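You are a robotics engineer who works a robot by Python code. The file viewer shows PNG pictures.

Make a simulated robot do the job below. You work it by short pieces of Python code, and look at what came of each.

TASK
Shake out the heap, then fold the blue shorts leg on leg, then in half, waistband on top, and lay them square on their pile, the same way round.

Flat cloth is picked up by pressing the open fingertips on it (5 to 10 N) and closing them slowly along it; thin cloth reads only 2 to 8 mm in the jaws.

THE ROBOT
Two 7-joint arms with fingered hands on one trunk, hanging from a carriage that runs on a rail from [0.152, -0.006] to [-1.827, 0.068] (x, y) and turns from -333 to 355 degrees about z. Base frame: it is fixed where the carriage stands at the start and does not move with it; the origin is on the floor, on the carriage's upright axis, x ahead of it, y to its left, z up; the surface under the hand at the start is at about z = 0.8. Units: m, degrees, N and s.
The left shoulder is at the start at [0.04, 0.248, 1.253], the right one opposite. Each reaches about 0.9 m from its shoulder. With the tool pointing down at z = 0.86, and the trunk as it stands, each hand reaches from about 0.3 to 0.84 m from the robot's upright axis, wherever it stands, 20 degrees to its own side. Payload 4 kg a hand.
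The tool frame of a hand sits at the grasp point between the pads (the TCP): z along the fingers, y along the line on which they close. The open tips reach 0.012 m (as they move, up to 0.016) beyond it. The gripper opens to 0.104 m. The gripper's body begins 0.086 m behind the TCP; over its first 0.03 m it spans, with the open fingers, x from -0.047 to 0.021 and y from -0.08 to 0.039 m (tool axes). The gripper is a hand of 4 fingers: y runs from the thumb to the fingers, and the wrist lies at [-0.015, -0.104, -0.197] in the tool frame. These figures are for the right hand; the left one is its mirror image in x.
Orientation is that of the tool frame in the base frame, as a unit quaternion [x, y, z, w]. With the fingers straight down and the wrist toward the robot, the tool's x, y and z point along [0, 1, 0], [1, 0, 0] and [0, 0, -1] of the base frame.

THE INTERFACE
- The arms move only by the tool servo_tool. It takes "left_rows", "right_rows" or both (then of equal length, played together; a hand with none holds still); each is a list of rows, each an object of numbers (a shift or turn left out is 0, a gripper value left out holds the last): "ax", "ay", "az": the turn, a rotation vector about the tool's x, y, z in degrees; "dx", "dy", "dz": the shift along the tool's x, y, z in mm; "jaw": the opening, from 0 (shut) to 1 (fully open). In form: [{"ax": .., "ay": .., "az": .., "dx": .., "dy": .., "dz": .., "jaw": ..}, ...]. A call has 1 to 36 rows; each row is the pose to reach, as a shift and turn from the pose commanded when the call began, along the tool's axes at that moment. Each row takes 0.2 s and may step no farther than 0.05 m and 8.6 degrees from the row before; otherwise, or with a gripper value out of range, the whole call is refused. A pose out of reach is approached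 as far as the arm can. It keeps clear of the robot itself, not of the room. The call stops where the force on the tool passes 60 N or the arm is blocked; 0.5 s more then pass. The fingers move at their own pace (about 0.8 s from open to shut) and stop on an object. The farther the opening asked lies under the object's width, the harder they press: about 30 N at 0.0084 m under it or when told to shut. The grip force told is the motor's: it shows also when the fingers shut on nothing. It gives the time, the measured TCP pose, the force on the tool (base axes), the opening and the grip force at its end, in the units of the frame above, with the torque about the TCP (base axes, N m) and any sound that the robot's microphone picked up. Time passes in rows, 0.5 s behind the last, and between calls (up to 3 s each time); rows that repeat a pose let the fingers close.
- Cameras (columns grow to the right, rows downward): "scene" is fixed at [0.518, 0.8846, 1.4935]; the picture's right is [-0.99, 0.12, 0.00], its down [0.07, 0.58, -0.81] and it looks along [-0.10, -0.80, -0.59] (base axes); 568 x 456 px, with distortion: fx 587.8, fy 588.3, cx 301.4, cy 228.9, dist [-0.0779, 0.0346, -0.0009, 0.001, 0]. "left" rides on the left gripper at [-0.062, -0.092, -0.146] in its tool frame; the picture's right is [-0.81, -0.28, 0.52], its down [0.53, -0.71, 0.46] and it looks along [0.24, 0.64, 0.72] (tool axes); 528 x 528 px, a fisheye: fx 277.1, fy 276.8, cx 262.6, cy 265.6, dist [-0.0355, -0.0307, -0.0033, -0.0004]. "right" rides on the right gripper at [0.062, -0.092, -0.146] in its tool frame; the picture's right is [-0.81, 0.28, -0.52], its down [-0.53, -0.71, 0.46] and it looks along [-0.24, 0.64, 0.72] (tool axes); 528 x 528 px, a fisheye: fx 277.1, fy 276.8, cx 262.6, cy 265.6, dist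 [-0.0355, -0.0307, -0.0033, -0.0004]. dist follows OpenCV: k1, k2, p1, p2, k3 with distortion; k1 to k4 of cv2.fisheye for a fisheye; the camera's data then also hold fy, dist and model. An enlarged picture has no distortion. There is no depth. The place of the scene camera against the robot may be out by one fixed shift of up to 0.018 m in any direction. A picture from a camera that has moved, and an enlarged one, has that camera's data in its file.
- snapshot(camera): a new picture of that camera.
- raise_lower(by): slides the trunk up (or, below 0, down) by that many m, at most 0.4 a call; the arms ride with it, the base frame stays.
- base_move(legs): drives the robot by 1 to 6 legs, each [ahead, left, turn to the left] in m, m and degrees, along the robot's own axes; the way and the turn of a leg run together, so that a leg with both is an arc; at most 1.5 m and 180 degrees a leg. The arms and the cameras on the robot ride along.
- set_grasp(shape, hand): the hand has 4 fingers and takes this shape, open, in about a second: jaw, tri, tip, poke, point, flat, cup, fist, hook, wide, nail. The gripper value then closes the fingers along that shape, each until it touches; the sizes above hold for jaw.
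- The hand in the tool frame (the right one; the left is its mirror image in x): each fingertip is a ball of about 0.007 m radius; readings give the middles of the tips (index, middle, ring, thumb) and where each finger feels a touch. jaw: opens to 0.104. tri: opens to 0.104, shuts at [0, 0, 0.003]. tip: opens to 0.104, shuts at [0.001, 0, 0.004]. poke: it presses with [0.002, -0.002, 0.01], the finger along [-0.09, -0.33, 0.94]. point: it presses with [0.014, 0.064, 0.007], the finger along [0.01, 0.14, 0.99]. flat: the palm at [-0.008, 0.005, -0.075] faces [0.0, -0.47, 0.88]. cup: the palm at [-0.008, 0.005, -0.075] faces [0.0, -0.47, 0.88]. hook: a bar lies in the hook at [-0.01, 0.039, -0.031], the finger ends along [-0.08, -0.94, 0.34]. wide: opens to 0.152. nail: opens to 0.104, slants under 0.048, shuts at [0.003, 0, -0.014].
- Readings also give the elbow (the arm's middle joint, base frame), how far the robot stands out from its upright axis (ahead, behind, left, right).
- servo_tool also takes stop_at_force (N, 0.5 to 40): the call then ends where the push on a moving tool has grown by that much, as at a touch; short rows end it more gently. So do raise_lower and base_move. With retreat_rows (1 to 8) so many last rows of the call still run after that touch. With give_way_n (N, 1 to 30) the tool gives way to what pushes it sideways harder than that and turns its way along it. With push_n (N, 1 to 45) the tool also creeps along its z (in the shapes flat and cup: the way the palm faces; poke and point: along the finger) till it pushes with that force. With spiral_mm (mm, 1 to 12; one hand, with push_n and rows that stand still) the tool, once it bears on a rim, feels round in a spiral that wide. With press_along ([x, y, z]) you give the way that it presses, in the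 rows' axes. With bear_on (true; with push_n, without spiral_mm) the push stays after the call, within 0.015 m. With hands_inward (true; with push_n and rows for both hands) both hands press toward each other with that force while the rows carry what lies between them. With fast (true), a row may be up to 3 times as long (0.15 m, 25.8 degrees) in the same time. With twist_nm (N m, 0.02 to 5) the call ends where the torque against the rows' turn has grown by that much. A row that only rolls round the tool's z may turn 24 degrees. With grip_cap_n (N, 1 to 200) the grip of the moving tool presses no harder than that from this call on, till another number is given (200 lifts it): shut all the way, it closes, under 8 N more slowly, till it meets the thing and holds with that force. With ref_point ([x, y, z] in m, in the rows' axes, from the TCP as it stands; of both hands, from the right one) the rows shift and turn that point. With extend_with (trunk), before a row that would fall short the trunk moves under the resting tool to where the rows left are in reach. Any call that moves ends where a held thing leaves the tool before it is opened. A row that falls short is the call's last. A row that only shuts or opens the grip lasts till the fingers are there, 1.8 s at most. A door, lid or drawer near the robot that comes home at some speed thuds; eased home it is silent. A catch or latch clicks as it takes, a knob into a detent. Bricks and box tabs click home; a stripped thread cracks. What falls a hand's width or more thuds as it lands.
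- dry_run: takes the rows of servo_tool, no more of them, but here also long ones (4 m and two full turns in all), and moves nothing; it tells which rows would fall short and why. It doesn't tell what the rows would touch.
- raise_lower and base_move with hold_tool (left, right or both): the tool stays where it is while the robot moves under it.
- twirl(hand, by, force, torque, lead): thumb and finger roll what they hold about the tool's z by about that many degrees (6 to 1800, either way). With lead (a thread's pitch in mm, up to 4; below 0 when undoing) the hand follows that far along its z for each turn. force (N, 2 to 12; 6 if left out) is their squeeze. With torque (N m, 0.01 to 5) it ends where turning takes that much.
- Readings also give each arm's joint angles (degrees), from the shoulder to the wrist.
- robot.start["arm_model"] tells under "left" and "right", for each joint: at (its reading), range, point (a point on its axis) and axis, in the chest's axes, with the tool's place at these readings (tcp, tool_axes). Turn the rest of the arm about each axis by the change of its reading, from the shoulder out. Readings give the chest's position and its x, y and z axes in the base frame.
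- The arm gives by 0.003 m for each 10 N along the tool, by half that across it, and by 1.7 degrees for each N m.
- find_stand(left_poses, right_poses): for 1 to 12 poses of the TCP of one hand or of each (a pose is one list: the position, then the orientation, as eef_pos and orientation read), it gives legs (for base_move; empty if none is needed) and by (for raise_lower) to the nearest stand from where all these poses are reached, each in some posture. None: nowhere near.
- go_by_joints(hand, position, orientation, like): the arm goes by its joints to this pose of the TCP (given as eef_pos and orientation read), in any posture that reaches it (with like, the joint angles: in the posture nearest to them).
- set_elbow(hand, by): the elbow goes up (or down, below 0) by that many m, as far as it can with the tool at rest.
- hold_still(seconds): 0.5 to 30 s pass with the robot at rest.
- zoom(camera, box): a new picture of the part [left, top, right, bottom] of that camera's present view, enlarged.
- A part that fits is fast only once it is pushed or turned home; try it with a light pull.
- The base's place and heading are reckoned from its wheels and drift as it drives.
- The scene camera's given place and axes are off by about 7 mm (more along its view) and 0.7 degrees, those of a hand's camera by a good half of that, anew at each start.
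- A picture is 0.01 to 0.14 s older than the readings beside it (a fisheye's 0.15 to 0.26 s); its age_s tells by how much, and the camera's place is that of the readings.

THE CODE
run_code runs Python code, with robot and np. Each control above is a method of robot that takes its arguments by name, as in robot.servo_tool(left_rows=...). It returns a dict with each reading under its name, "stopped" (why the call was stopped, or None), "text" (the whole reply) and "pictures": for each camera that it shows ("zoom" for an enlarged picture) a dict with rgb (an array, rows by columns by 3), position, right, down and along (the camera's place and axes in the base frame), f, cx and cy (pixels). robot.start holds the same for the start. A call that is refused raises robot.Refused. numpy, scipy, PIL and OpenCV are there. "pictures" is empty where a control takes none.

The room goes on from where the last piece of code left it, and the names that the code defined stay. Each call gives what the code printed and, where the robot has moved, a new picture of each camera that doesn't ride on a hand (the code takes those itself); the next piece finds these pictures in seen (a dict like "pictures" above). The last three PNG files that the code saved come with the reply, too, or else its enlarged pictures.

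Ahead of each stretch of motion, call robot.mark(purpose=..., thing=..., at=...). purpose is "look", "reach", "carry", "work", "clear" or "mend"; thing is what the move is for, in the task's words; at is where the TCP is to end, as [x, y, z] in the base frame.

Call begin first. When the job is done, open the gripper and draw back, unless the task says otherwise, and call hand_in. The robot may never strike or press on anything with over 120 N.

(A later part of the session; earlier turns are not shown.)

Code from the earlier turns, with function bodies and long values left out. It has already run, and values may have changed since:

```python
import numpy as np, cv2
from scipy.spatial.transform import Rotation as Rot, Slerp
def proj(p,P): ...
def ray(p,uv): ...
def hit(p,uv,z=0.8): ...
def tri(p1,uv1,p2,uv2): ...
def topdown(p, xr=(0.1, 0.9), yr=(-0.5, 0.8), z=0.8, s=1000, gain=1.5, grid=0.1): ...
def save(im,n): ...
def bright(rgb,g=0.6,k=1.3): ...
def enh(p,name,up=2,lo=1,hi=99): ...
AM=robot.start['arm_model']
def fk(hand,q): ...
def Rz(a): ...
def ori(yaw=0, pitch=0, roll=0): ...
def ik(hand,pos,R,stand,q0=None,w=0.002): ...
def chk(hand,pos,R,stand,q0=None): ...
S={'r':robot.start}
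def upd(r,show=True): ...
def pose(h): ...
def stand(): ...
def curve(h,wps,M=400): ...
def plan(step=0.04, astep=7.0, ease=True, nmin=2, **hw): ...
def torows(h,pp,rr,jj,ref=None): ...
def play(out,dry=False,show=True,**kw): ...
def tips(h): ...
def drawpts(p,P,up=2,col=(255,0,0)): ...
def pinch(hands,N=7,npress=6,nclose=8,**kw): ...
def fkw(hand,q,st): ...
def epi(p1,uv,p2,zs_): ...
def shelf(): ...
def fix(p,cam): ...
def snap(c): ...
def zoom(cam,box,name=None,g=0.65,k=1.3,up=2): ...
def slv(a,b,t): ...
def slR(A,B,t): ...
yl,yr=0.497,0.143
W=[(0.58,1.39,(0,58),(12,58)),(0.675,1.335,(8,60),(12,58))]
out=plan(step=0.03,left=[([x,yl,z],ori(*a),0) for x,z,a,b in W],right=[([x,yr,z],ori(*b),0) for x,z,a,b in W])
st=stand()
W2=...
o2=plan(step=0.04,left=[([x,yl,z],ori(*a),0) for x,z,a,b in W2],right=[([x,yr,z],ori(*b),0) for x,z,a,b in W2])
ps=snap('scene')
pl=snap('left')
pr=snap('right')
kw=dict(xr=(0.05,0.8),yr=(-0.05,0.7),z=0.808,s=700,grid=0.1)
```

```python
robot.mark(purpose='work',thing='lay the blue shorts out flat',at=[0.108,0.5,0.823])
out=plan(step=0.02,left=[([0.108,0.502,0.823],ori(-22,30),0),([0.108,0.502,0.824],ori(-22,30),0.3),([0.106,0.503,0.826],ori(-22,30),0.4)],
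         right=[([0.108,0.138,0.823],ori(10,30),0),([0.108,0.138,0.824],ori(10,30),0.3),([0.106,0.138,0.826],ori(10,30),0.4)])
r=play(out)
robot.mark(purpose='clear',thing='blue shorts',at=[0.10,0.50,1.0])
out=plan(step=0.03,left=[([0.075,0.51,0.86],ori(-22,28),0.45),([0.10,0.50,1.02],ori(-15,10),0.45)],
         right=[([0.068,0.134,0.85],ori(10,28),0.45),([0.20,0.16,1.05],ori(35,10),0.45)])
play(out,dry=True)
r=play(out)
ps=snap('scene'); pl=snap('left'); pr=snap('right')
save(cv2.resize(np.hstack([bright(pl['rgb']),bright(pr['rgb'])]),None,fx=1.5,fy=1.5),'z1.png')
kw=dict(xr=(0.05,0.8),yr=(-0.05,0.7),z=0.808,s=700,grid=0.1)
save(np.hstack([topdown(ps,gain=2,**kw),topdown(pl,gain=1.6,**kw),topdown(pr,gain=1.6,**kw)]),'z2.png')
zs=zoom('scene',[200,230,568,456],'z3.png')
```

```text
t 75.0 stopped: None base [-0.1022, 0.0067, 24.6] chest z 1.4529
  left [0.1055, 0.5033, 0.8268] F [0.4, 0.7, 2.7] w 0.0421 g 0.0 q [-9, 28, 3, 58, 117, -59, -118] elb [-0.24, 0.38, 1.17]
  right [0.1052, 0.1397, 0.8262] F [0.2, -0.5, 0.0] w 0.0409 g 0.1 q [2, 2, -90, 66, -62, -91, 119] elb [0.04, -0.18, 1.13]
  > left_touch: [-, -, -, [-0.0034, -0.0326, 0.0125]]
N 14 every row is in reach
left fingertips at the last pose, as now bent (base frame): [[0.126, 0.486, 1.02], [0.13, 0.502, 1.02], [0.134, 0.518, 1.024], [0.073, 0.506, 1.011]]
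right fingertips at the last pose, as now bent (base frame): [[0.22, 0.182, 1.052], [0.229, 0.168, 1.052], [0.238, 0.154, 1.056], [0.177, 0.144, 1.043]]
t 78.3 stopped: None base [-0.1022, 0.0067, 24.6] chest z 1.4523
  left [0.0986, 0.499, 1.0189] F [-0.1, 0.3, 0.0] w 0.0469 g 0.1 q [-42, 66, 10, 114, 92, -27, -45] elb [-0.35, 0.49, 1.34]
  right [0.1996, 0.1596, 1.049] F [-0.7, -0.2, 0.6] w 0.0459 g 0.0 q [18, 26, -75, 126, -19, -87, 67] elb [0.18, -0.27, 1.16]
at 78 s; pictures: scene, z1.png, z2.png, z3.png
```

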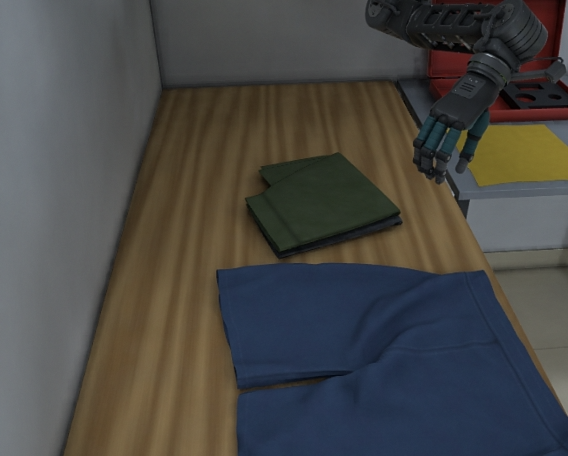

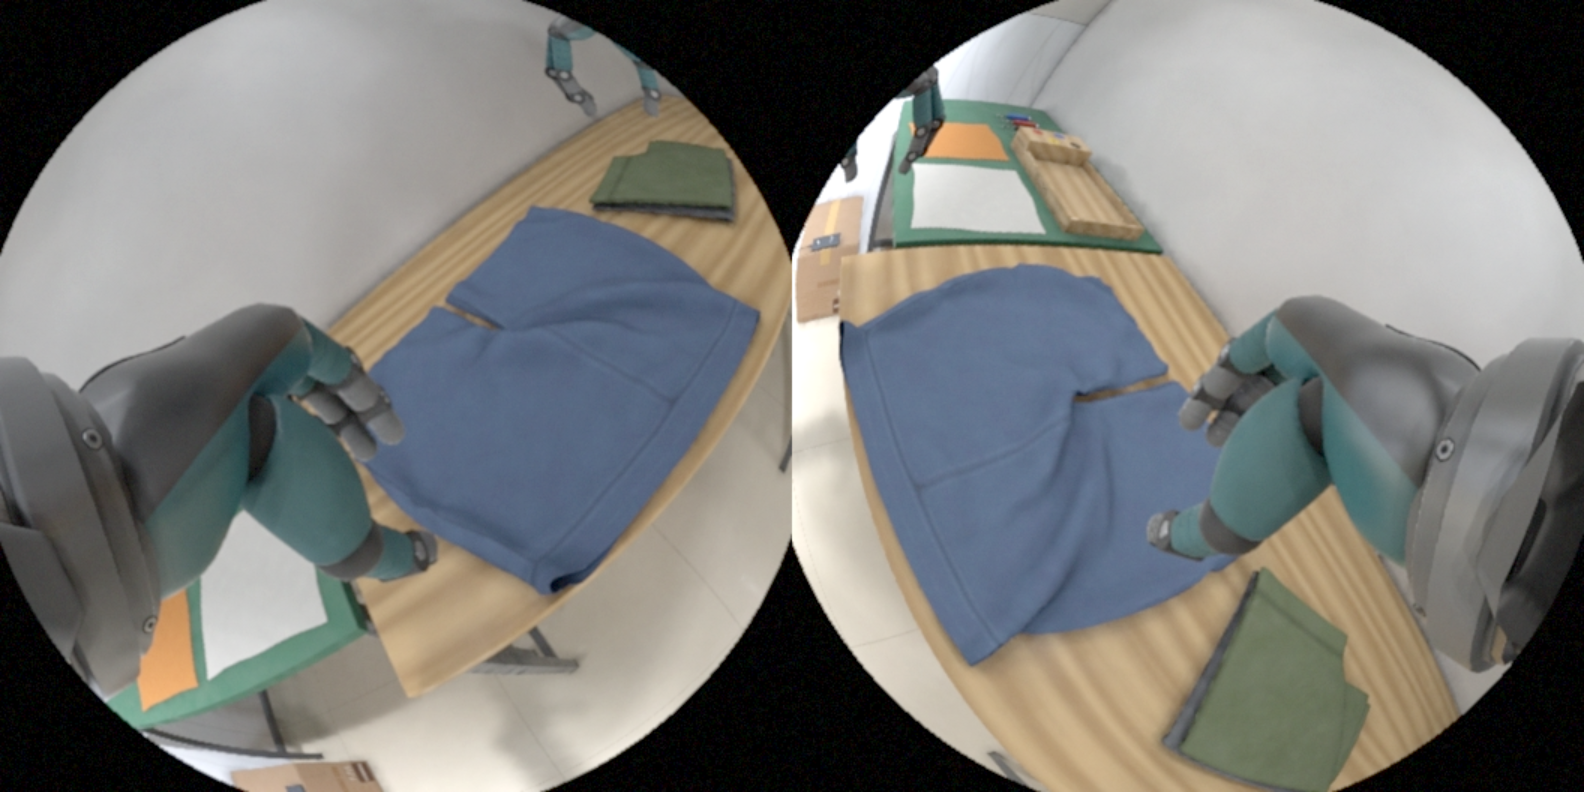

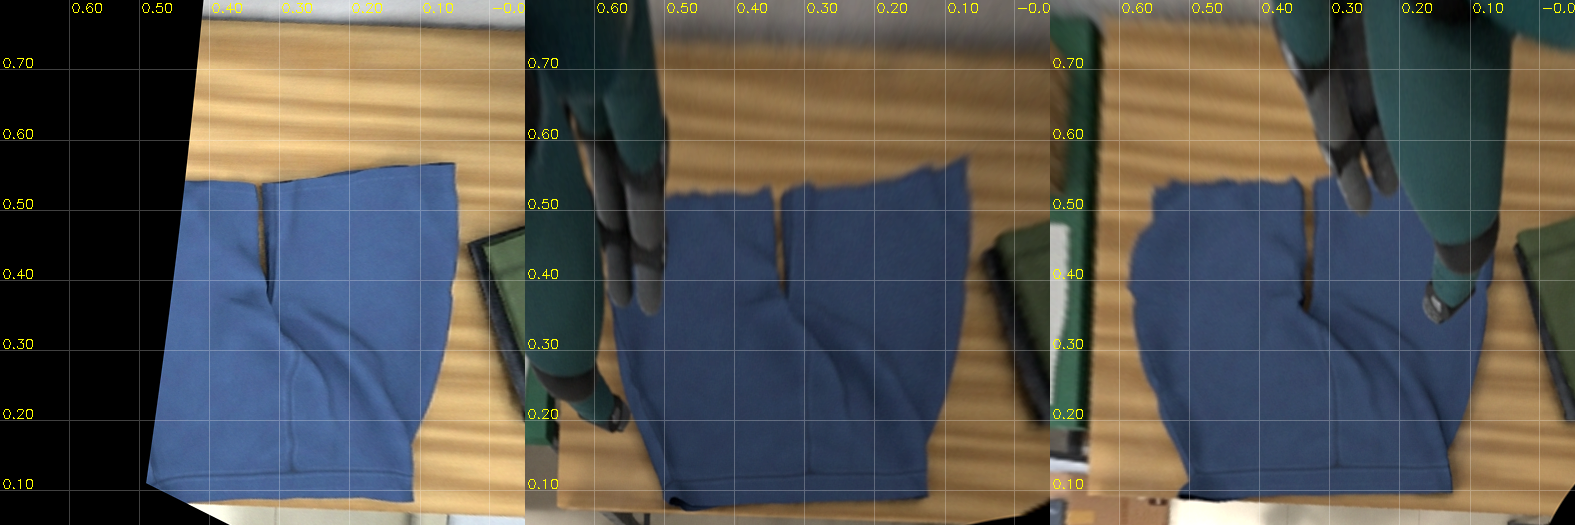

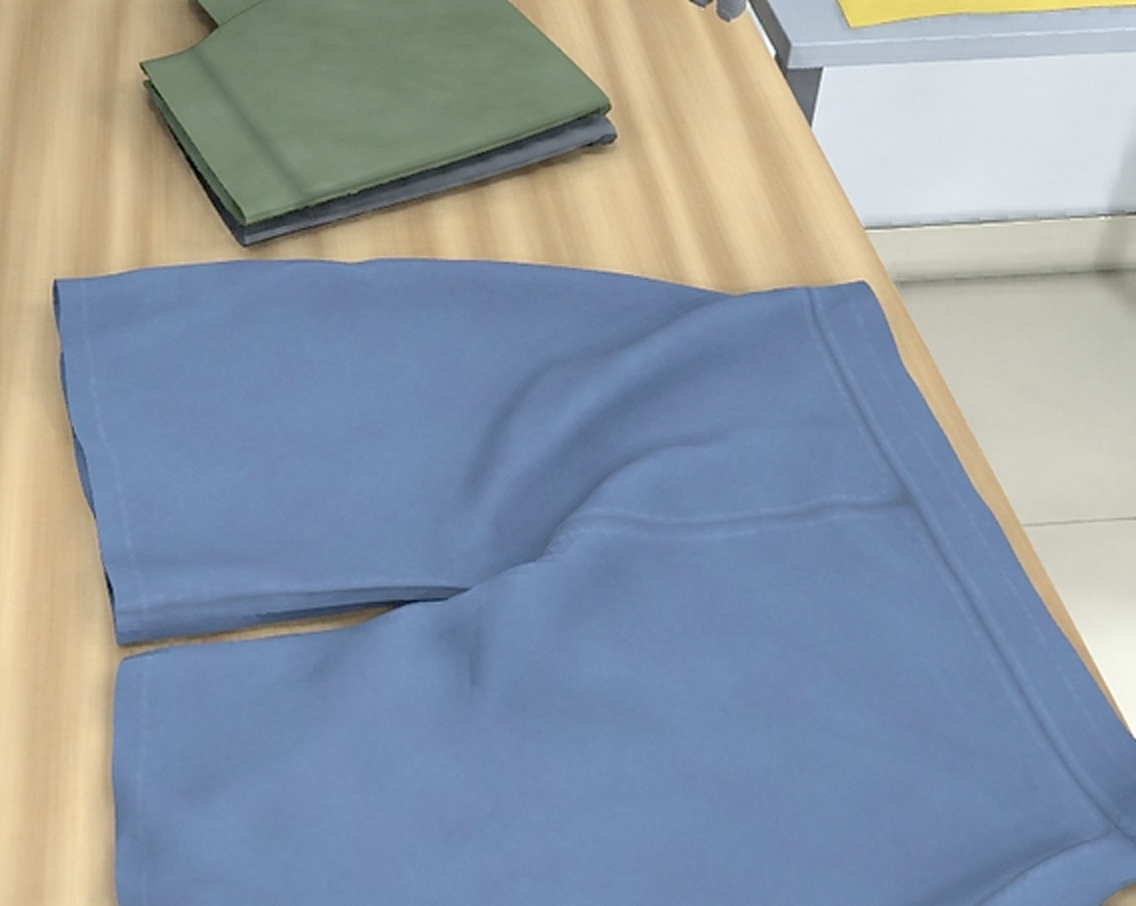

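```python
zr=zoom('right',[120,150,270,280],'z1.png')
zl=zoom('left',[290,310,420,420],'z2.png')
zr2=zoom('right',[20,150,270,400],None)
save(topdown(zr2,xr=(0.05,0.65),yr=(0.1,0.7),z=0.808,s=1600,gain=1.7,grid=0.05),'z3.png')
```

```text
at 78 s; pictures: z1.png, z2.png, z3.png
```

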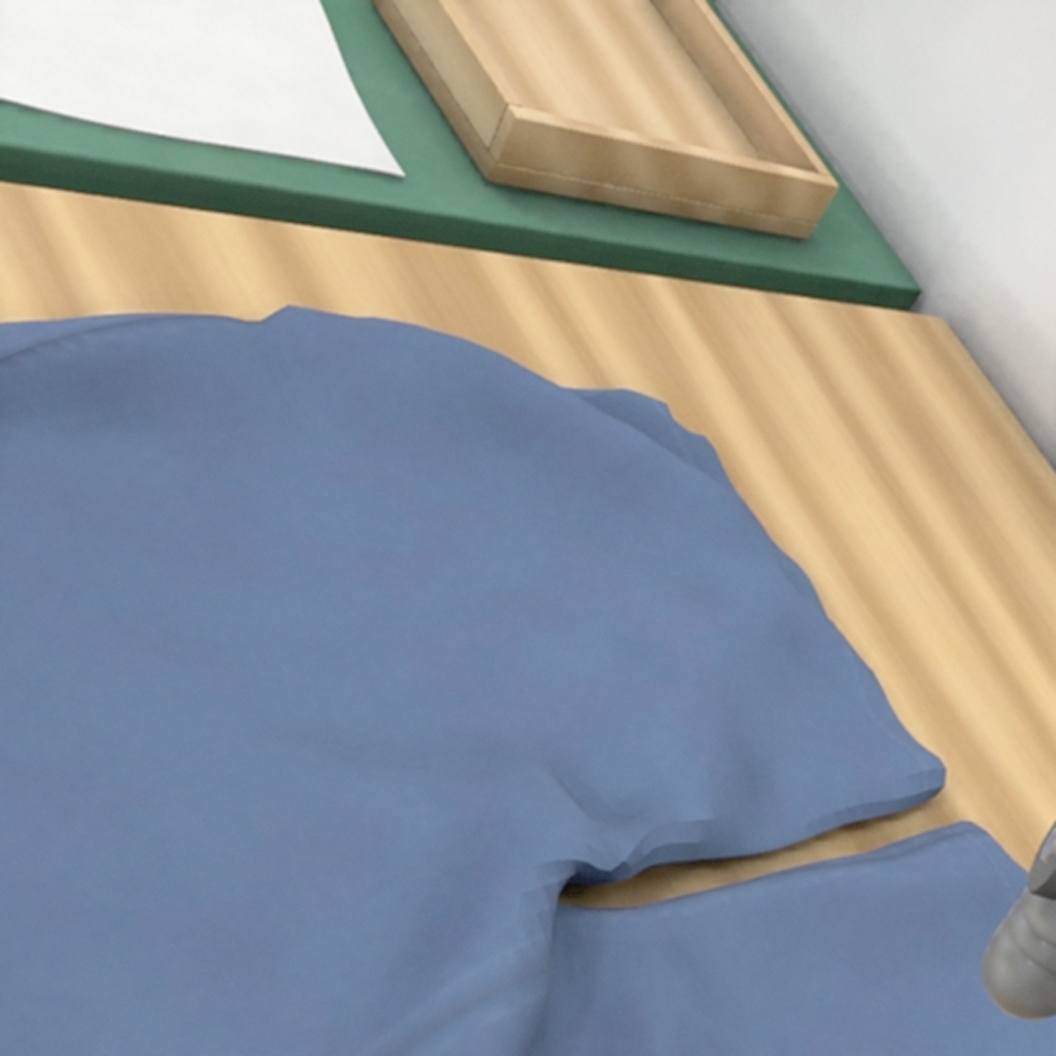

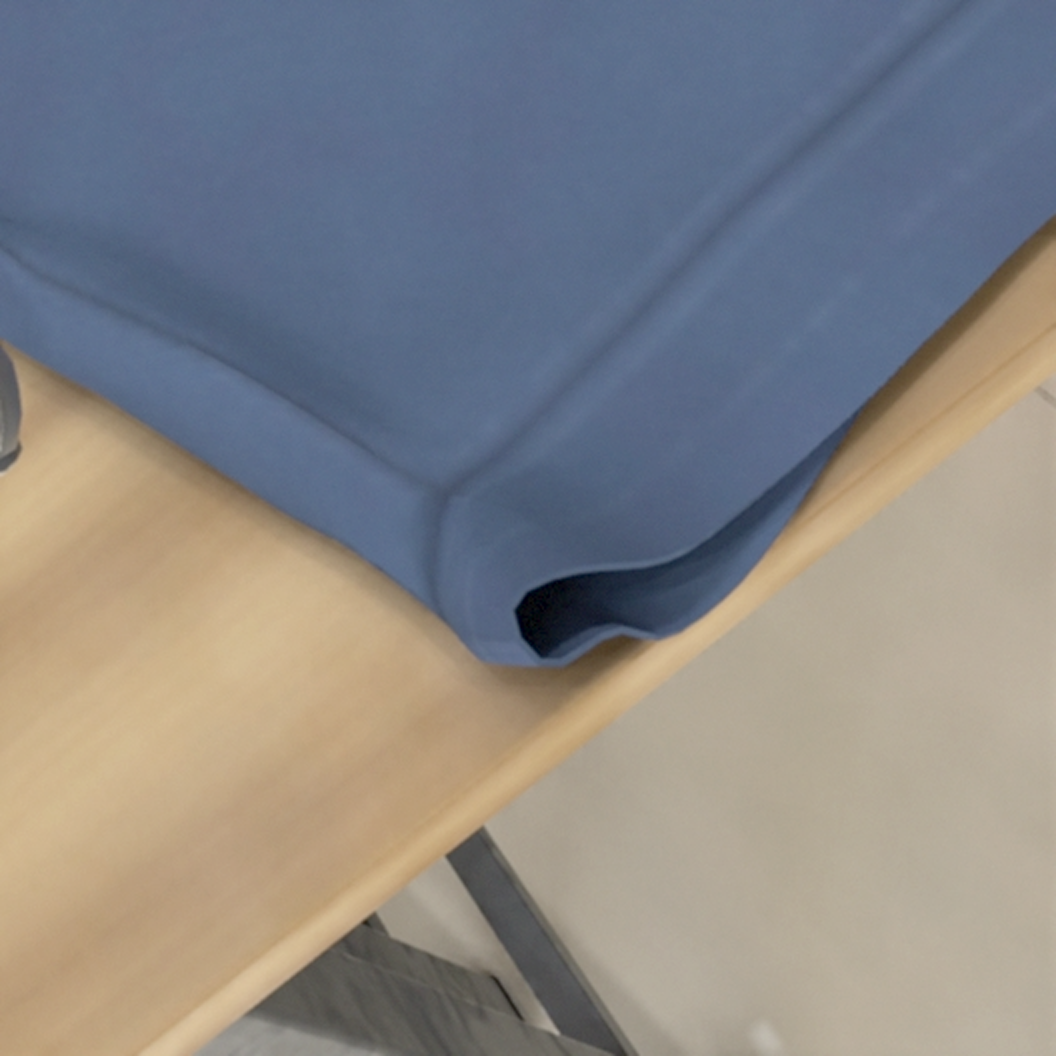

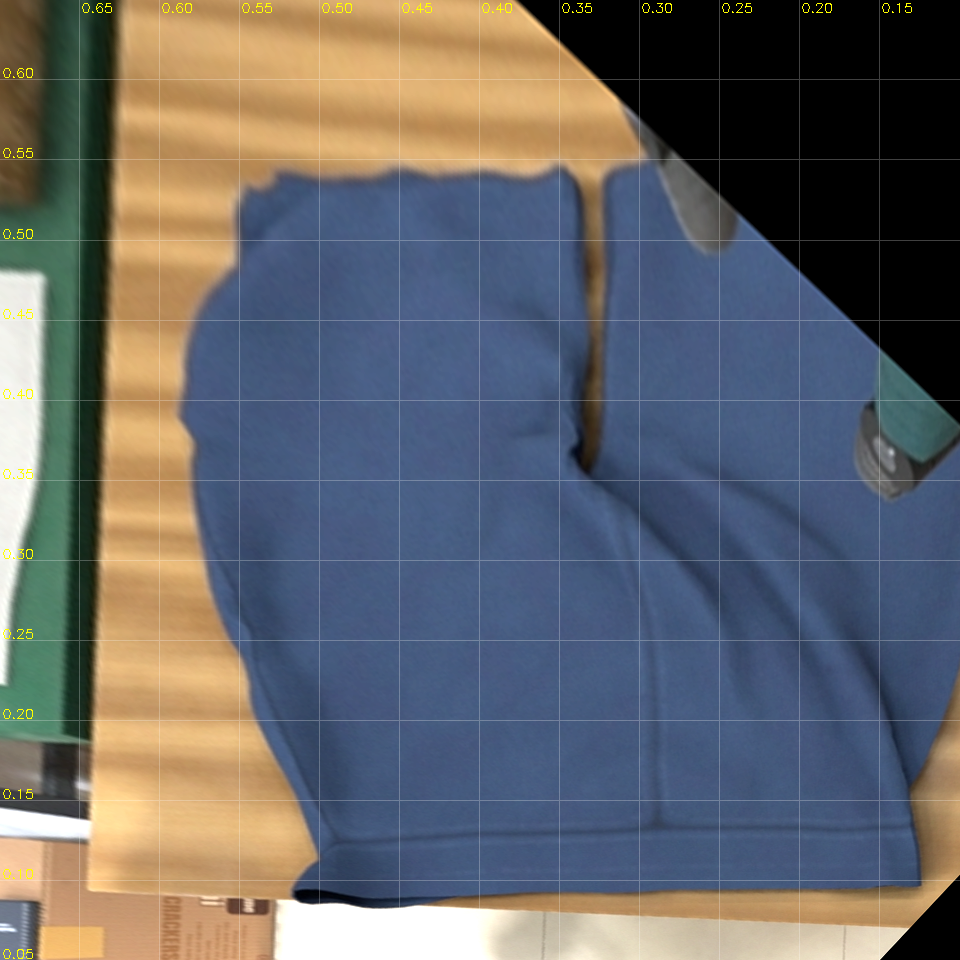

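```python
ql=S['r']['left_joint angles']; qr=S['r']['right_joint angles']
def margin(h,q):
    rg=np.array(AM[h]['range']); return np.min(np.minimum(q-rg[:,0],rg[:,1]-q))
def evalseq(h,seq,st,q0):
    worst=99; E=0; q=q0; qs=[]
    for P,R_ in seq:
        q,e,ea,pts=ik(h,P,R_,st,q); worst=min(worst,margin(h,q)); E=max(E,e+ea*0.003); qs.append(np.round(q).astype(int).tolist())
    return round(worst),round(E,3),qs
Lseq=lambda yw:[([0.115,0.49,0.812],ori(yw,0)),([0.115,0.32,0.98],ori(yw,12)),([0.115,0.135,0.83],ori(yw,25))]
Rseq=lambda yw:[([0.53,0.56,0.812],ori(yw,0)),([0.54,0.60,0.83],ori(yw,0)),([0.55,0.33,1.06],ori(yw,12)),([0.56,0.06,0.83],ori(yw,25))]
for bx in [-0.1,0.0,0.1]:
  for hd in [45,60,75]:
    for cz in [1.3,1.38]:
        st=(bx,hd,cz)
        print(st,'L',evalseq('left',Lseq(75),st,[10,30,-20,110,20,-60,30])[:2],'R',evalseq('right',Rseq(75),st,[40,30,-50,80,20,-50,50])[:2])
```

```text
(-0.1, 45, 1.3) L (15, np.float64(0.0)) R (2, np.float64(0.145))
(-0.1, 45, 1.38) L (16, np.float64(0.0)) R (2, np.float64(0.18))
(-0.1, 60, 1.3) L (17, np.float64(0.0)) R (2, np.float64(0.175))
(-0.1, 60, 1.38) L (15, np.float64(0.0)) R (2, np.float64(0.163))
(-0.1, 75, 1.3) L (11, np.float64(0.0)) R (2, np.float64(0.214))
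(-0.1, 75, 1.38) L (15, np.float64(0.0)) R (2, np.float64(0.201))
(0.0, 45, 1.3) L (2, np.float64(0.02)) R (2, np.float64(0.189))
(0.0, 45, 1.38) L (8, np.float64(0.0)) R (2, np.float64(0.179))
(0.0, 60, 1.3) L (6, np.float64(0.0)) R (2, np.float64(0.242))
(0.0, 60, 1.38) L (15, np.float64(0.0)) R (2, np.float64(0.231))
(0.0, 75, 1.3) L (13, np.float64(0.0)) R (17, np.float64(0.0))
(0.0, 75, 1.38) L (22, np.float64(0.0)) R (2, np.float64(0.272))
(0.1, 45, 1.3) L (2, np.float64(0.09)) R (2, np.float64(0.246))
(0.1, 45, 1.38) L (2, np.float64(0.026)) R (2, np.float64(0.234))
(0.1, 60, 1.3) L (2, np.float64(0.061)) R (15, np.float64(0.0))
(0.1, 60, 1.38) L (2, np.float64(0.0)) R (2, np.float64(0.289))
(0.1, 75, 1.3) L (2, np.float64(0.023)) R (4, np.float64(0.0))
(0.1, 75, 1.38) L (8, np.float64(0.0)) R (9, np.float64(0.0))
at 78 s; pictures: none, as the robot has not moved
```

```python
def ikm(h,P,R_,st,q0):
    best=None
    for s in [q0,[40,30,-50,80,20,-50,50],[10,30,-20,110,40,-60,0]]:
        q,e,ea,pts=ik(h,P,R_,st,np.array(s,float))
        if e+ea*0.003<0.003 and q[5]<20: return q,e,ea,pts
        if best is None or e+ea*0.003<best[1]+best[2]*0.003: best=(q,e,ea,pts)
    return best
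def evalseq(h,seq,st,q0):
    worst=99; E=0; q=q0; qs=[]
    for P,R_ in seq:
        q,e,ea,pts=ikm(h,P,R_,st,q); worst=min(worst,margin(h,q)); E=max(E,e+ea*0.003); qs.append(np.round(q).astype(int).tolist())
    return round(worst),round(float(E),3),qs
for st in [(-0.1,45,1.3),(-0.1,60,1.3),(-0.05,50,1.3),(-0.05,60,1.3),(0,60,1.3),(0,60,1.36),(0,70,1.33)]:
    print(st); print('  L',evalseq('left',Lseq(75),st,[10,30,-20,110,20,-60,30])); print('  R',evalseq('right',Rseq(70),st,[40,30,-50,80,20,-50,50]))
```

```text
(-0.1, 45, 1.3)
  L (15, 0.0, [[6, 19, -31, 103, -13, -81, 64], [-11, -5, -44, 129, -58, -96, 50], [-22, -7, -64, 93, -85, -92, 92]])
  R (8, 0.142, [[64, -5, -79, 10, 76, -19, -9], [66, -7, -82, 10, 75, -18, -5], [56, 45, -52, 87, 59, -52, 8], [11, 73, -51, 88, 25, 14, 40]])
(-0.1, 60, 1.3)
  L (17, 0.0, [[25, 15, -54, 90, -5, -78, 69], [-3, -6, -54, 121, -51, -96, 49], [-20, -6, -72, 90, -83, -86, 88]])
  R (8, 0.075, [[62, 8, -59, 10, 69, -26, -15], [64, 7, -60, 10, 66, -24, -11], [32, 68, -30, 102, 60, -49, 16], [-21, 14, 44, 94, 81, -55, -71]])
(-0.05, 50, 1.3)
  L (9, 0.0, [[4, 22, -32, 106, -12, -79, 62], [-17, -1, -46, 135, -57, -93, 47], [-27, 0, -66, 99, -87, -89, 92]])
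  R (8, 0.095, [[63, -4, -74, 10, 70, -23, -6], [65, -5, -80, 10, 72, -21, -1], [52, 55, -52, 101, 54, -52, 22], [-24, 22, 24, 100, 81, -43, -64]])
(-0.05, 60, 1.3)
  L (14, 0.0, [[15, 19, -45, 98, -9, -77, 62], [-11, -3, -51, 130, -52, -92, 45], [-25, 1, -71, 98, -85, -85, 89]])
  R (8, 0.051, [[63, 6, -68, 11, 72, -28, -9], [65, 4, -69, 10, 69, -26, -5], [31, 70, -33, 110, 54, -50, 27], [-28, 10, 42, 103, 81, -52, -69]])
(0, 60, 1.3)
  L (6, 0.0, [[10, 25, -41, 105, -7, -76, 61], [-19, 3, -48, 138, -52, -89, 43], [-29, 9, -70, 105, -87, -84, 90]])
  R (9, 0.029, [[60, 6, -63, 20, 55, -32, 4], [64, 1, -60, 11, 57, -29, 0], [35, 71, -39, 118, 47, -53, 37], [0, 94, -72, 111, -83, -43, 160]])
(0, 60, 1.36)
  L (12, 0.0, [[10, 24, -44, 96, -10, -68, 66], [-19, 9, -47, 132, -50, -84, 53], [-26, 8, -69, 94, -85, -82, 99]])
  R (8, 0.058, [[55, 0, -39, 11, 38, -23, -5], [57, 0, -41, 10, 37, -22, -1], [22, 65, -33, 115, 40, -50, 35], [-9, 83, -62, 100, -89, -41, 161]])
(0, 70, 1.33)
  L (14, 0.0, [[20, 19, -54, 93, -5, -70, 62], [-13, 4, -53, 130, -46, -86, 45], [-25, 10, -74, 100, -84, -79, 91]])
  R (11, 0.001, [[47, 25, -53, 43, 41, -36, 18], [59, 11, -54, 13, 56, -30, -1], [-14, 57, 13, 124, 42, -59, 25], [-39, -2, 48, 106, 90, -47, -80]])
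at 78 s; pictures: none, as the robot has not moved
```

```python
def Rx(a): return Rot.from_euler('x',a,degrees=True).as_matrix()
Lseq=lambda yw:[([0.115,0.49,0.812],ori(yw,0)),([0.115,0.32,0.98],Rx(12)@ori(yw)),([0.115,0.135,0.83],Rx(25)@ori(yw))]
Rseq=lambda yw,pt:[([0.53,0.56,0.812],ori(yw,pt)),([0.54,0.60,0.83],ori(yw,pt)),([0.55,0.33,1.06],ori(yw,15)),([0.56,0.06,0.83],Rx(25)@ori(yw-10))]
for st in [(-0.03,60,1.24),(0.0,60,1.26),(0.03,60,1.28),(0.03,50,1.26),(0.0,70,1.28)]:
    print(st)
    for yw in [-60,-30,0,45]:
        print('  L',yw,evalseq('left',Lseq(yw),st,[10,30,-20,110,60,-60,-30]))
    for pt in [0,12]:
        print('  R',pt,evalseq('right',Rseq(70,pt),st,[40,30,-50,80,20,-50,50]))
```

```text
(-0.03, 60, 1.24)
  L -60 (17, 0.0, [[55, 33, -72, 76, 100, -76, -88], [74, 41, -82, 124, 92, -70, -42], [49, 17, -100, 127, 37, -80, -13]])
  L -30 (10, 0.0, [[41, 39, -58, 89, 85, -64, -57], [68, 47, -79, 134, 69, -65, -7], [18, 22, -86, 132, 0, -85, -6]])
  L 0 (2, 0.001, [[29, 41, -49, 101, 60, -56, -20], [67, 46, -83, 142, 43, -71, 33], [-2, 21, -82, 131, -33, -81, 11]])
  L 45 (2, 0.006, [[19, 34, -45, 111, 17, -68, 36], [97, 26, -112, 142, 37, -93, 104], [-25, 10, -74, 119, -75, -79, 48]])
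  R 0 (9, 0.019, [[61, 14, -61, 33, 53, -41, 8], [69, 3, -58, 11, 59, -35, -5], [40, 74, -37, 116, 56, -52, 32], [-30, 9, 45, 115, 74, -57, -43]])
  R 12 (27, 0.0, [[53, 22, -58, 50, 38, -32, 21], [62, 12, -62, 29, 51, -27, 9], [29, 68, -23, 116, 54, -58, 28], [-30, 9, 45, 115, 74, -57, -43]])
(0.0, 60, 1.26)
  L -60 (14, 0.0, [[51, 37, -71, 77, 99, -76, -90], [70, 46, -82, 128, 89, -70, -44], [39, 23, -97, 130, 30, -81, -19]])
  L -30 (6, 0.0, [[37, 42, -56, 90, 85, -63, -61], [61, 52, -76, 138, 66, -64, -10], [-4, 25, -74, 134, -9, -79, -22]])
  L 0 (2, 0.02, [[23, 42, -44, 102, 60, -55, -25], [67, 51, -86, 142, 44, -67, 31], [-8, 27, -80, 132, -36, -75, 12]])
  L 45 (2, 0.027, [[13, 36, -40, 112, 16, -64, 34], [89, 29, -111, 142, 32, -97, 100], [-25, 16, -75, 120, -75, -78, 53]])
  R 0 (2, 0.013, [[59, 14, -63, 37, 49, -40, 15], [67, 0, -54, 11, 52, -34, -2], [39, 74, -40, 120, 49, -52, 39], [80, 107, -138, 117, -88, -23, 170]])
  R 12 (2, 0.002, [[51, 21, -59, 51, 32, -32, 28], [59, 12, -64, 34, 44, -27, 19], [34, 72, -34, 120, 49, -54, 37], [80, 107, -138, 117, -88, -23, 170]])
(0.03, 60, 1.28)
  L -60 (12, 0.0, [[48, 40, -69, 79, 99, -75, -93], [64, 52, -80, 131, 86, -69, -47], [25, 29, -91, 132, 22, -82, -28]])
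  L -30 (3, 0.0, [[33, 45, -53, 91, 86, -62, -65], [52, 58, -72, 141, 63, -63, -15], [-8, 31, -73, 135, -11, -73, -21]])
  L 0 (2, 0.036, [[20, 46, -44, 102, 63, -51, -28], [53, 56, -77, 142, 43, -66, 22], [-15, 32, -76, 132, -40, -68, 12]])
  L 45 (2, 0.046, [[10, 41, -40, 112, 17, -59, 35], [86, 30, -115, 142, 28, -98, 100], [-22, 22, -78, 120, -73, -81, 59]])
  R 0 (4, 0.01, [[57, 13, -65, 39, 44, -40, 20], [66, -1, -67, 11, 60, -32, 3], [32, 70, -35, 124, 42, -55, 42], [6, 97, -78, 117, -78, -42, 168]])
  R 12 (4, 0.0, [[49, 19, -61, 52, 26, -31, 35], [57, 11, -65, 36, 37, -27, 27], [38, 73, -43, 124, 43, -53, 45], [6, 97, -78, 117, -78, -42, 168]])
(0.03, 50, 1.26)
  L -60 (4, 0.0, [[38, 55, -60, 92, 100, -72, -89], [60, 66, -73, 140, 87, -68, -42], [25, 34, -90, 138, 19, -85, -18]])
  L -30 (2, 0.038, [[16, 57, -37, 102, 87, -60, -61], [64, 70, -79, 142, 75, -58, -13], [-10, 34, -72, 140, -17, -78, -12]])
  L 0 (2, 0.082, [[3, 58, -28, 112, 63, -47, -22], [85, 64, -103, 142, 58, -57, 30], [-12, 34, -80, 136, -44, -78, 22]])
  L 45 (2, 0.086, [[2, 57, -36, 122, 17, -58, 51], [111, 16, -128, 142, 53, -92, 125], [-31, 20, -72, 123, -80, -83, 60]])
  R 0 (8, 0.046, [[66, -9, -75, 11, 65, -32, 2], [69, -10, -85, 10, 72, -29, 6], [55, 56, -55, 116, 46, -58, 37], [10, 92, -68, 118, -74, -26, 159]])
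  R 12 (9, 0.018, [[59, 3, -72, 34, 40, -26, 25], [65, -10, -75, 11, 61, -19, 6], [55, 56, -55, 116, 46, -58, 37], [10, 92, -68, 118, -74, -26, 159]])
(0.0, 70, 1.28)
  L -60 (20, 0.0, [[55, 20, -75, 61, 98, -79, -98], [71, 34, -85, 119, 89, -70, -51], [35, 19, -96, 124, 31, -80, -31]])
  L -30 (15, 0.0, [[45, 28, -65, 77, 86, -64, -68], [61, 40, -80, 129, 67, -64, -18], [-1, 23, -76, 128, -4, -75, -29]])
  L 0 (7, 0.0, [[29, 28, -48, 90, 59, -59, -34], [55, 41, -80, 137, 39, -68, 20], [-12, 24, -76, 127, -32, -66, 1]])
  L 45 (5, 0.0, [[18, 23, -45, 101, 15, -62, 23], [5, 15, -55, 139, -17, -94, 25], [-22, 17, -77, 116, -71, -72, 51]])
  R 0 (17, 0.0, [[47, 30, -52, 55, 40, -44, 22], [56, 23, -55, 39, 46, -41, 15], [-14, 58, 19, 127, 45, -63, 25], [-39, -2, 52, 114, 83, -52, -55]])
  R 12 (17, 0.0, [[38, 33, -47, 64, 24, -34, 33], [47, 28, -51, 52, 31, -32, 28], [-14, 58, 19, 127, 45, -63, 25], [-39, -2, 52, 114, 83, -52, -55]])
at 78 s; pictures: none, as the robot has not moved
```

```python
robot.mark(purpose='reach',thing='right leg of the blue shorts',at=[0.49,0.13,0.825])
out=plan(right=[([0.42,0.14,0.92],ori(15,5),0.6),([0.49,0.13,0.83],ori(8,0),0.6)])
play(out,dry=True)
r=play(out)
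robot.mark(purpose='work',thing='smooth the right leg of the blue shorts',at=[0.492,0.107,0.815])
p,R_=pose('right')
d=R_.T@np.array([0.003,-0.023,0])*1000
rows=[dict(jaw=0.6)]*9+[dict(dx=float(d[0]*t),dy=float(d[1]*t),jaw=0.6) for t in [0.15,0.35,0.6,0.85,1,1]]
r=upd(robot.servo_tool(right_rows=rows,push_n=5))
zs=zoom('scene',[200,230,568,456],'z3.png')
```

```text
N 11 every row is in reach
right fingertips at the last pose, as now bent (base frame): [[0.519, 0.139, 0.827], [0.522, 0.123, 0.827], [0.524, 0.107, 0.831], [0.459, 0.125, 0.829]]
t 81.0 stopped: None base [-0.1022, 0.0067, 24.6] chest z 1.4524
  left [0.0987, 0.4989, 1.0188] F [-0.4, 0.3, 0.9] w 0.0469 g 0.1 q [-42, 66, 10, 114, 92, -27, -45] elb [-0.35, 0.49, 1.34]
  right [0.491, 0.1314, 0.8293] F [-0.8, -0.2, -0.6] w 0.0614 g 0.1 q [32, 11, -58, 54, -3, -51, 74] elb [0.23, -0.16, 1.19]
t 84.2 stopped: None base [-0.1022, 0.0067, 24.6] chest z 1.4525
  left [0.099, 0.4995, 1.019] F [-0.2, -0.2, 0.0] w 0.0469 g 0.1 q [-42, 66, 10, 114, 92, -27, -45] elb [-0.35, 0.49, 1.34]
  right [0.4944, 0.1112, 0.814] F [-1.6, 1.7, 5.1] w 0.0622 g 0.1 q [30, 13, -57, 52, -4, -47, 75] elb [0.22, -0.17, 1.18]
at 84 s; pictures: scene, z3.png
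```

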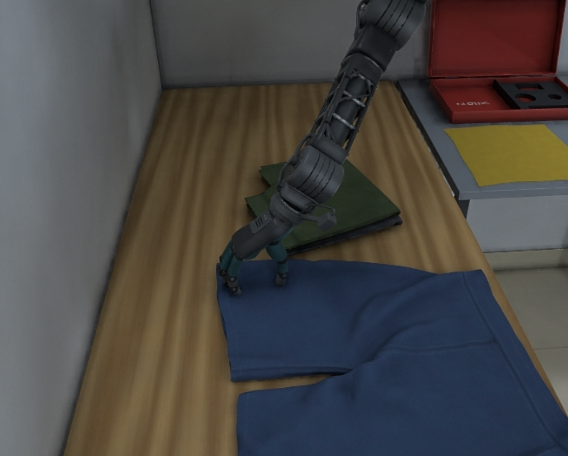

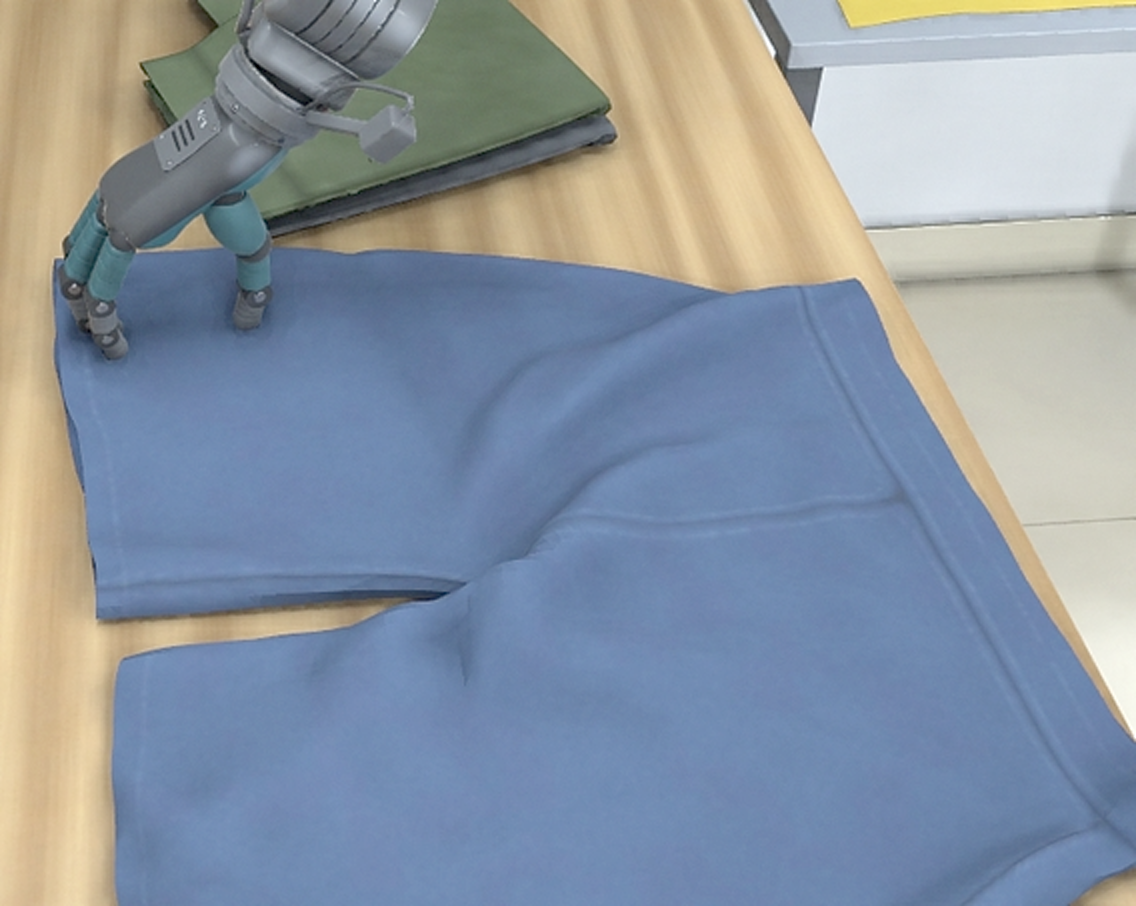

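```python
robot.mark(purpose='reach',thing='left hem corner of the blue shorts',at=[0.44,0.48,0.95])
out=plan(right=[([0.495,0.112,0.88],ori(10,0),0.55),([0.53,0.05,1.13],ori(24,5),0.5)],left=[([0.099,0.5,1.019],ori(-17,10),0.45),([0.10,0.50,1.01],ori(-25,8),0.45)])
r=play(out)
r=upd(robot.base_move(legs=[[0.0733,-0.037,0],[0,0,43.4]],hold_tool='left'))
r=upd(robot.raise_lower(by=-0.17,hold_tool='left'))
ps=snap('scene'); pl=snap('left'); pr=snap('right')
save(cv2.resize(np.hstack([bright(pl['rgb']),bright(pr['rgb'])]),None,fx=1.5,fy=1.5),'z1.png')
kw=dict(xr=(0.05,0.8),yr=(-0.05,0.7),z=0.808,s=700,grid=0.1)
save(np.hstack([topdown(ps,gain=2,**kw),topdown(pl,gain=1.6,**kw),topdown(pr,gain=1.6,**kw)]),'z2.png')
```

```text
t 86.7 stopped: None base [-0.1022, 0.0067, 24.6] chest z 1.4529
  left [0.1011, 0.4984, 1.0088] F [0.5, -0.5, 0.0] w 0.0469 g 0.1 q [-33, 66, 4, 109, 99, -36, -59] elb [-0.33, 0.5, 1.33]
  right [0.5288, 0.0472, 1.1267] F [-1.3, 0.5, -0.2] w 0.0527 g 0.0 q [36, 45, -45, 107, 26, -71, 48] elb [0.27, -0.33, 1.27]
t 95.1 stopped: None base [-0.0189, 0.0009, 67.9] chest z 1.4526
  left [0.1015, 0.4989, 1.0086] F [-0.1, 0.5, 0.4] w 0.0469 g 0.1 q [32, 27, -42, 81, 81, -70, -69] elb [-0.28, 0.34, 1.21]
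  right [0.4093, 0.4622, 1.1275] F [-0.4, 0.8, -0.7] w 0.0527 g 0.0 q [36, 45, -45, 107, 26, -71, 48] elb [0.49, 0.01, 1.27]
t 98.2 stopped: None base [-0.0189, 0.0009, 67.9] chest z 1.2834
  left [0.1011, 0.5005, 1.0104] F [1.1, 0.0, -0.7] w 0.0469 g 0.1 q [42, 31, -38, 96, 85, -82, -50] elb [-0.29, 0.38, 1.09]
  right [0.4105, 0.4641, 0.9573] F [0.0, 0.8, -0.9] w 0.0527 g 0.1 q [36, 45, -45, 107, 26, -71, 48] elb [0.49, 0.02, 1.1]
at 98 s; pictures: scene, z1.png, z2.png
```

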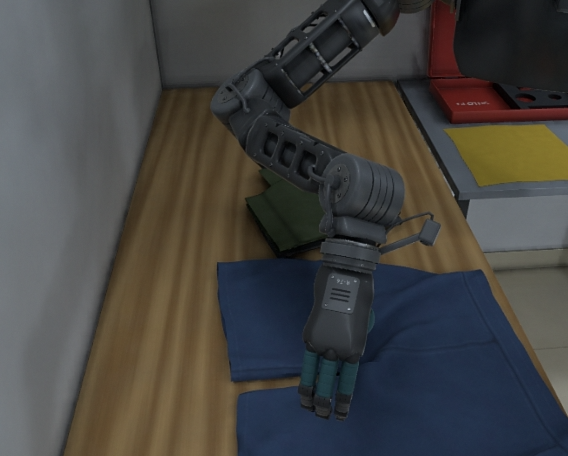

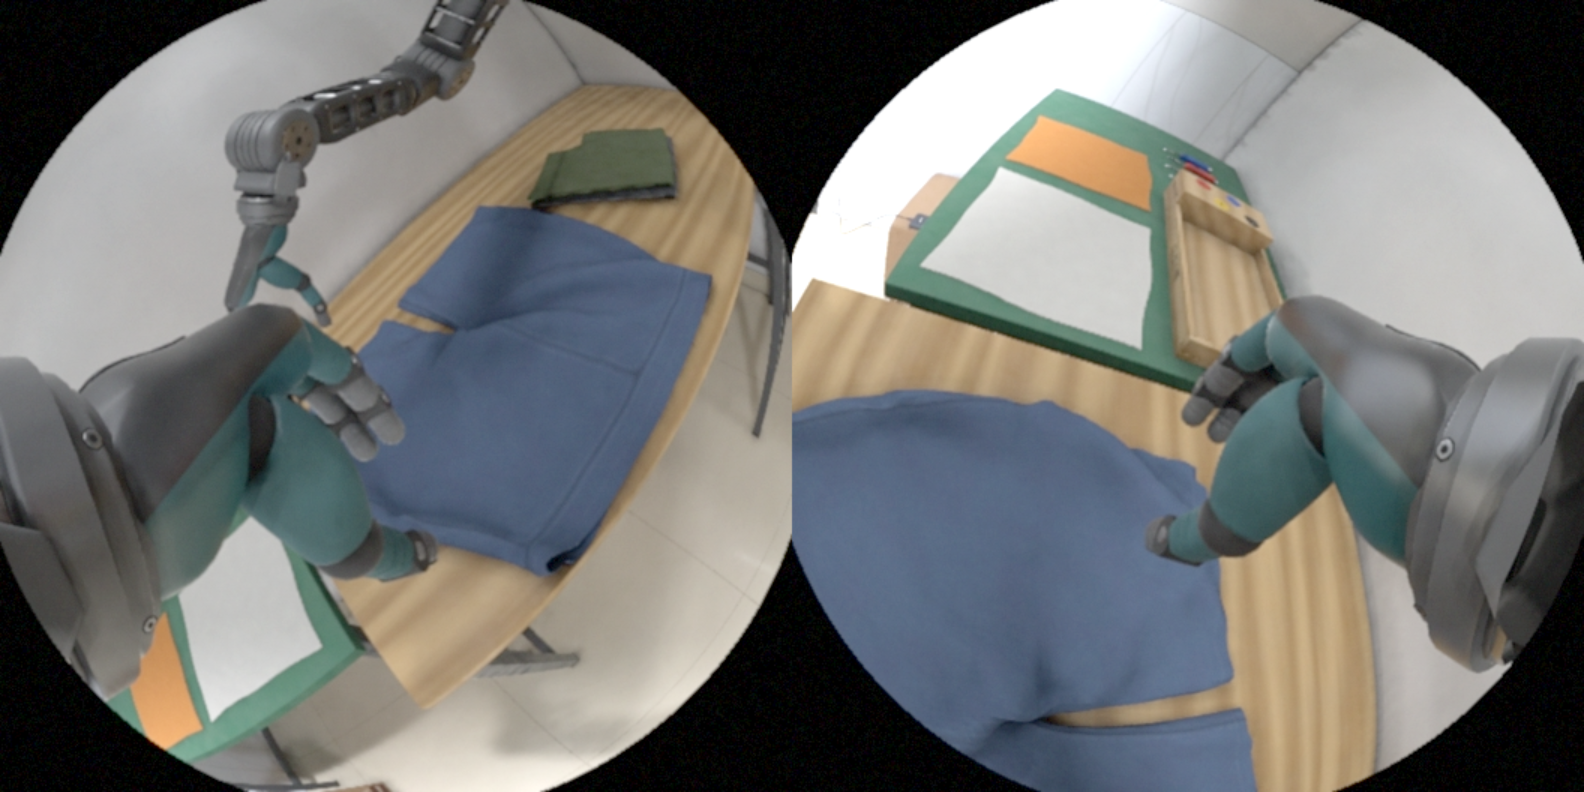

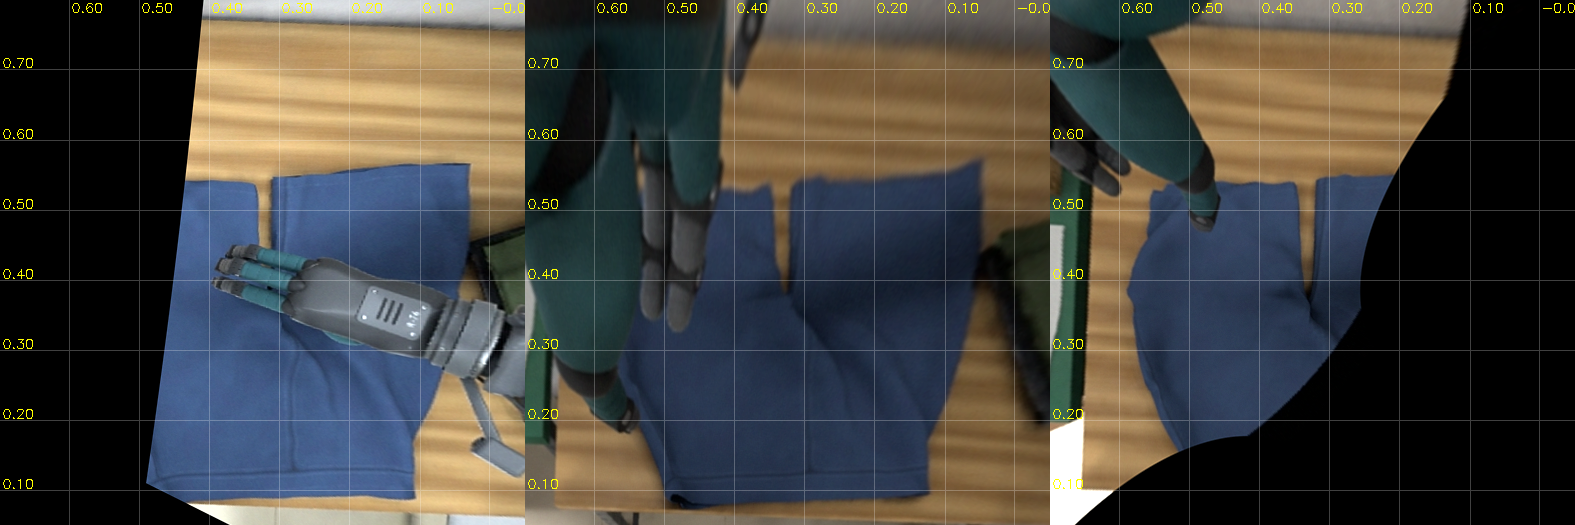

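```python
zr3=zoom('right',[150,250,300,380],'z1.png'); enh(zr3,'z2.png')
print(tri(zr,(290/2,306/2),pr,((1047/1.5-528),401/1.5)))
print(tri(zr,(667/2,403/2),pr,((1193/1.5-528),467/1.5)))
print(tri(zr,(565/2,388/2),pr,((1132/1.5-528),448/1.5)))
print(tri(zr,(945/2,772/2),pr,((1233/1.5-528),680/1.5)))
```

```text
(array([0.38205475, 0.58040599, 0.81612628]), np.float64(0.005496725417847216))
(array([0.53134318, 0.5490169 , 0.80709813]), np.float64(0.011497699444511199))
(array([0.45877376, 0.53943413, 0.82789616]), np.float64(0.022682673949583565))
(array([0.54309918, 0.34621594, 0.80678396]), np.float64(0.005601551638676659))
at 98 s; pictures: z1.png, z2.png
```

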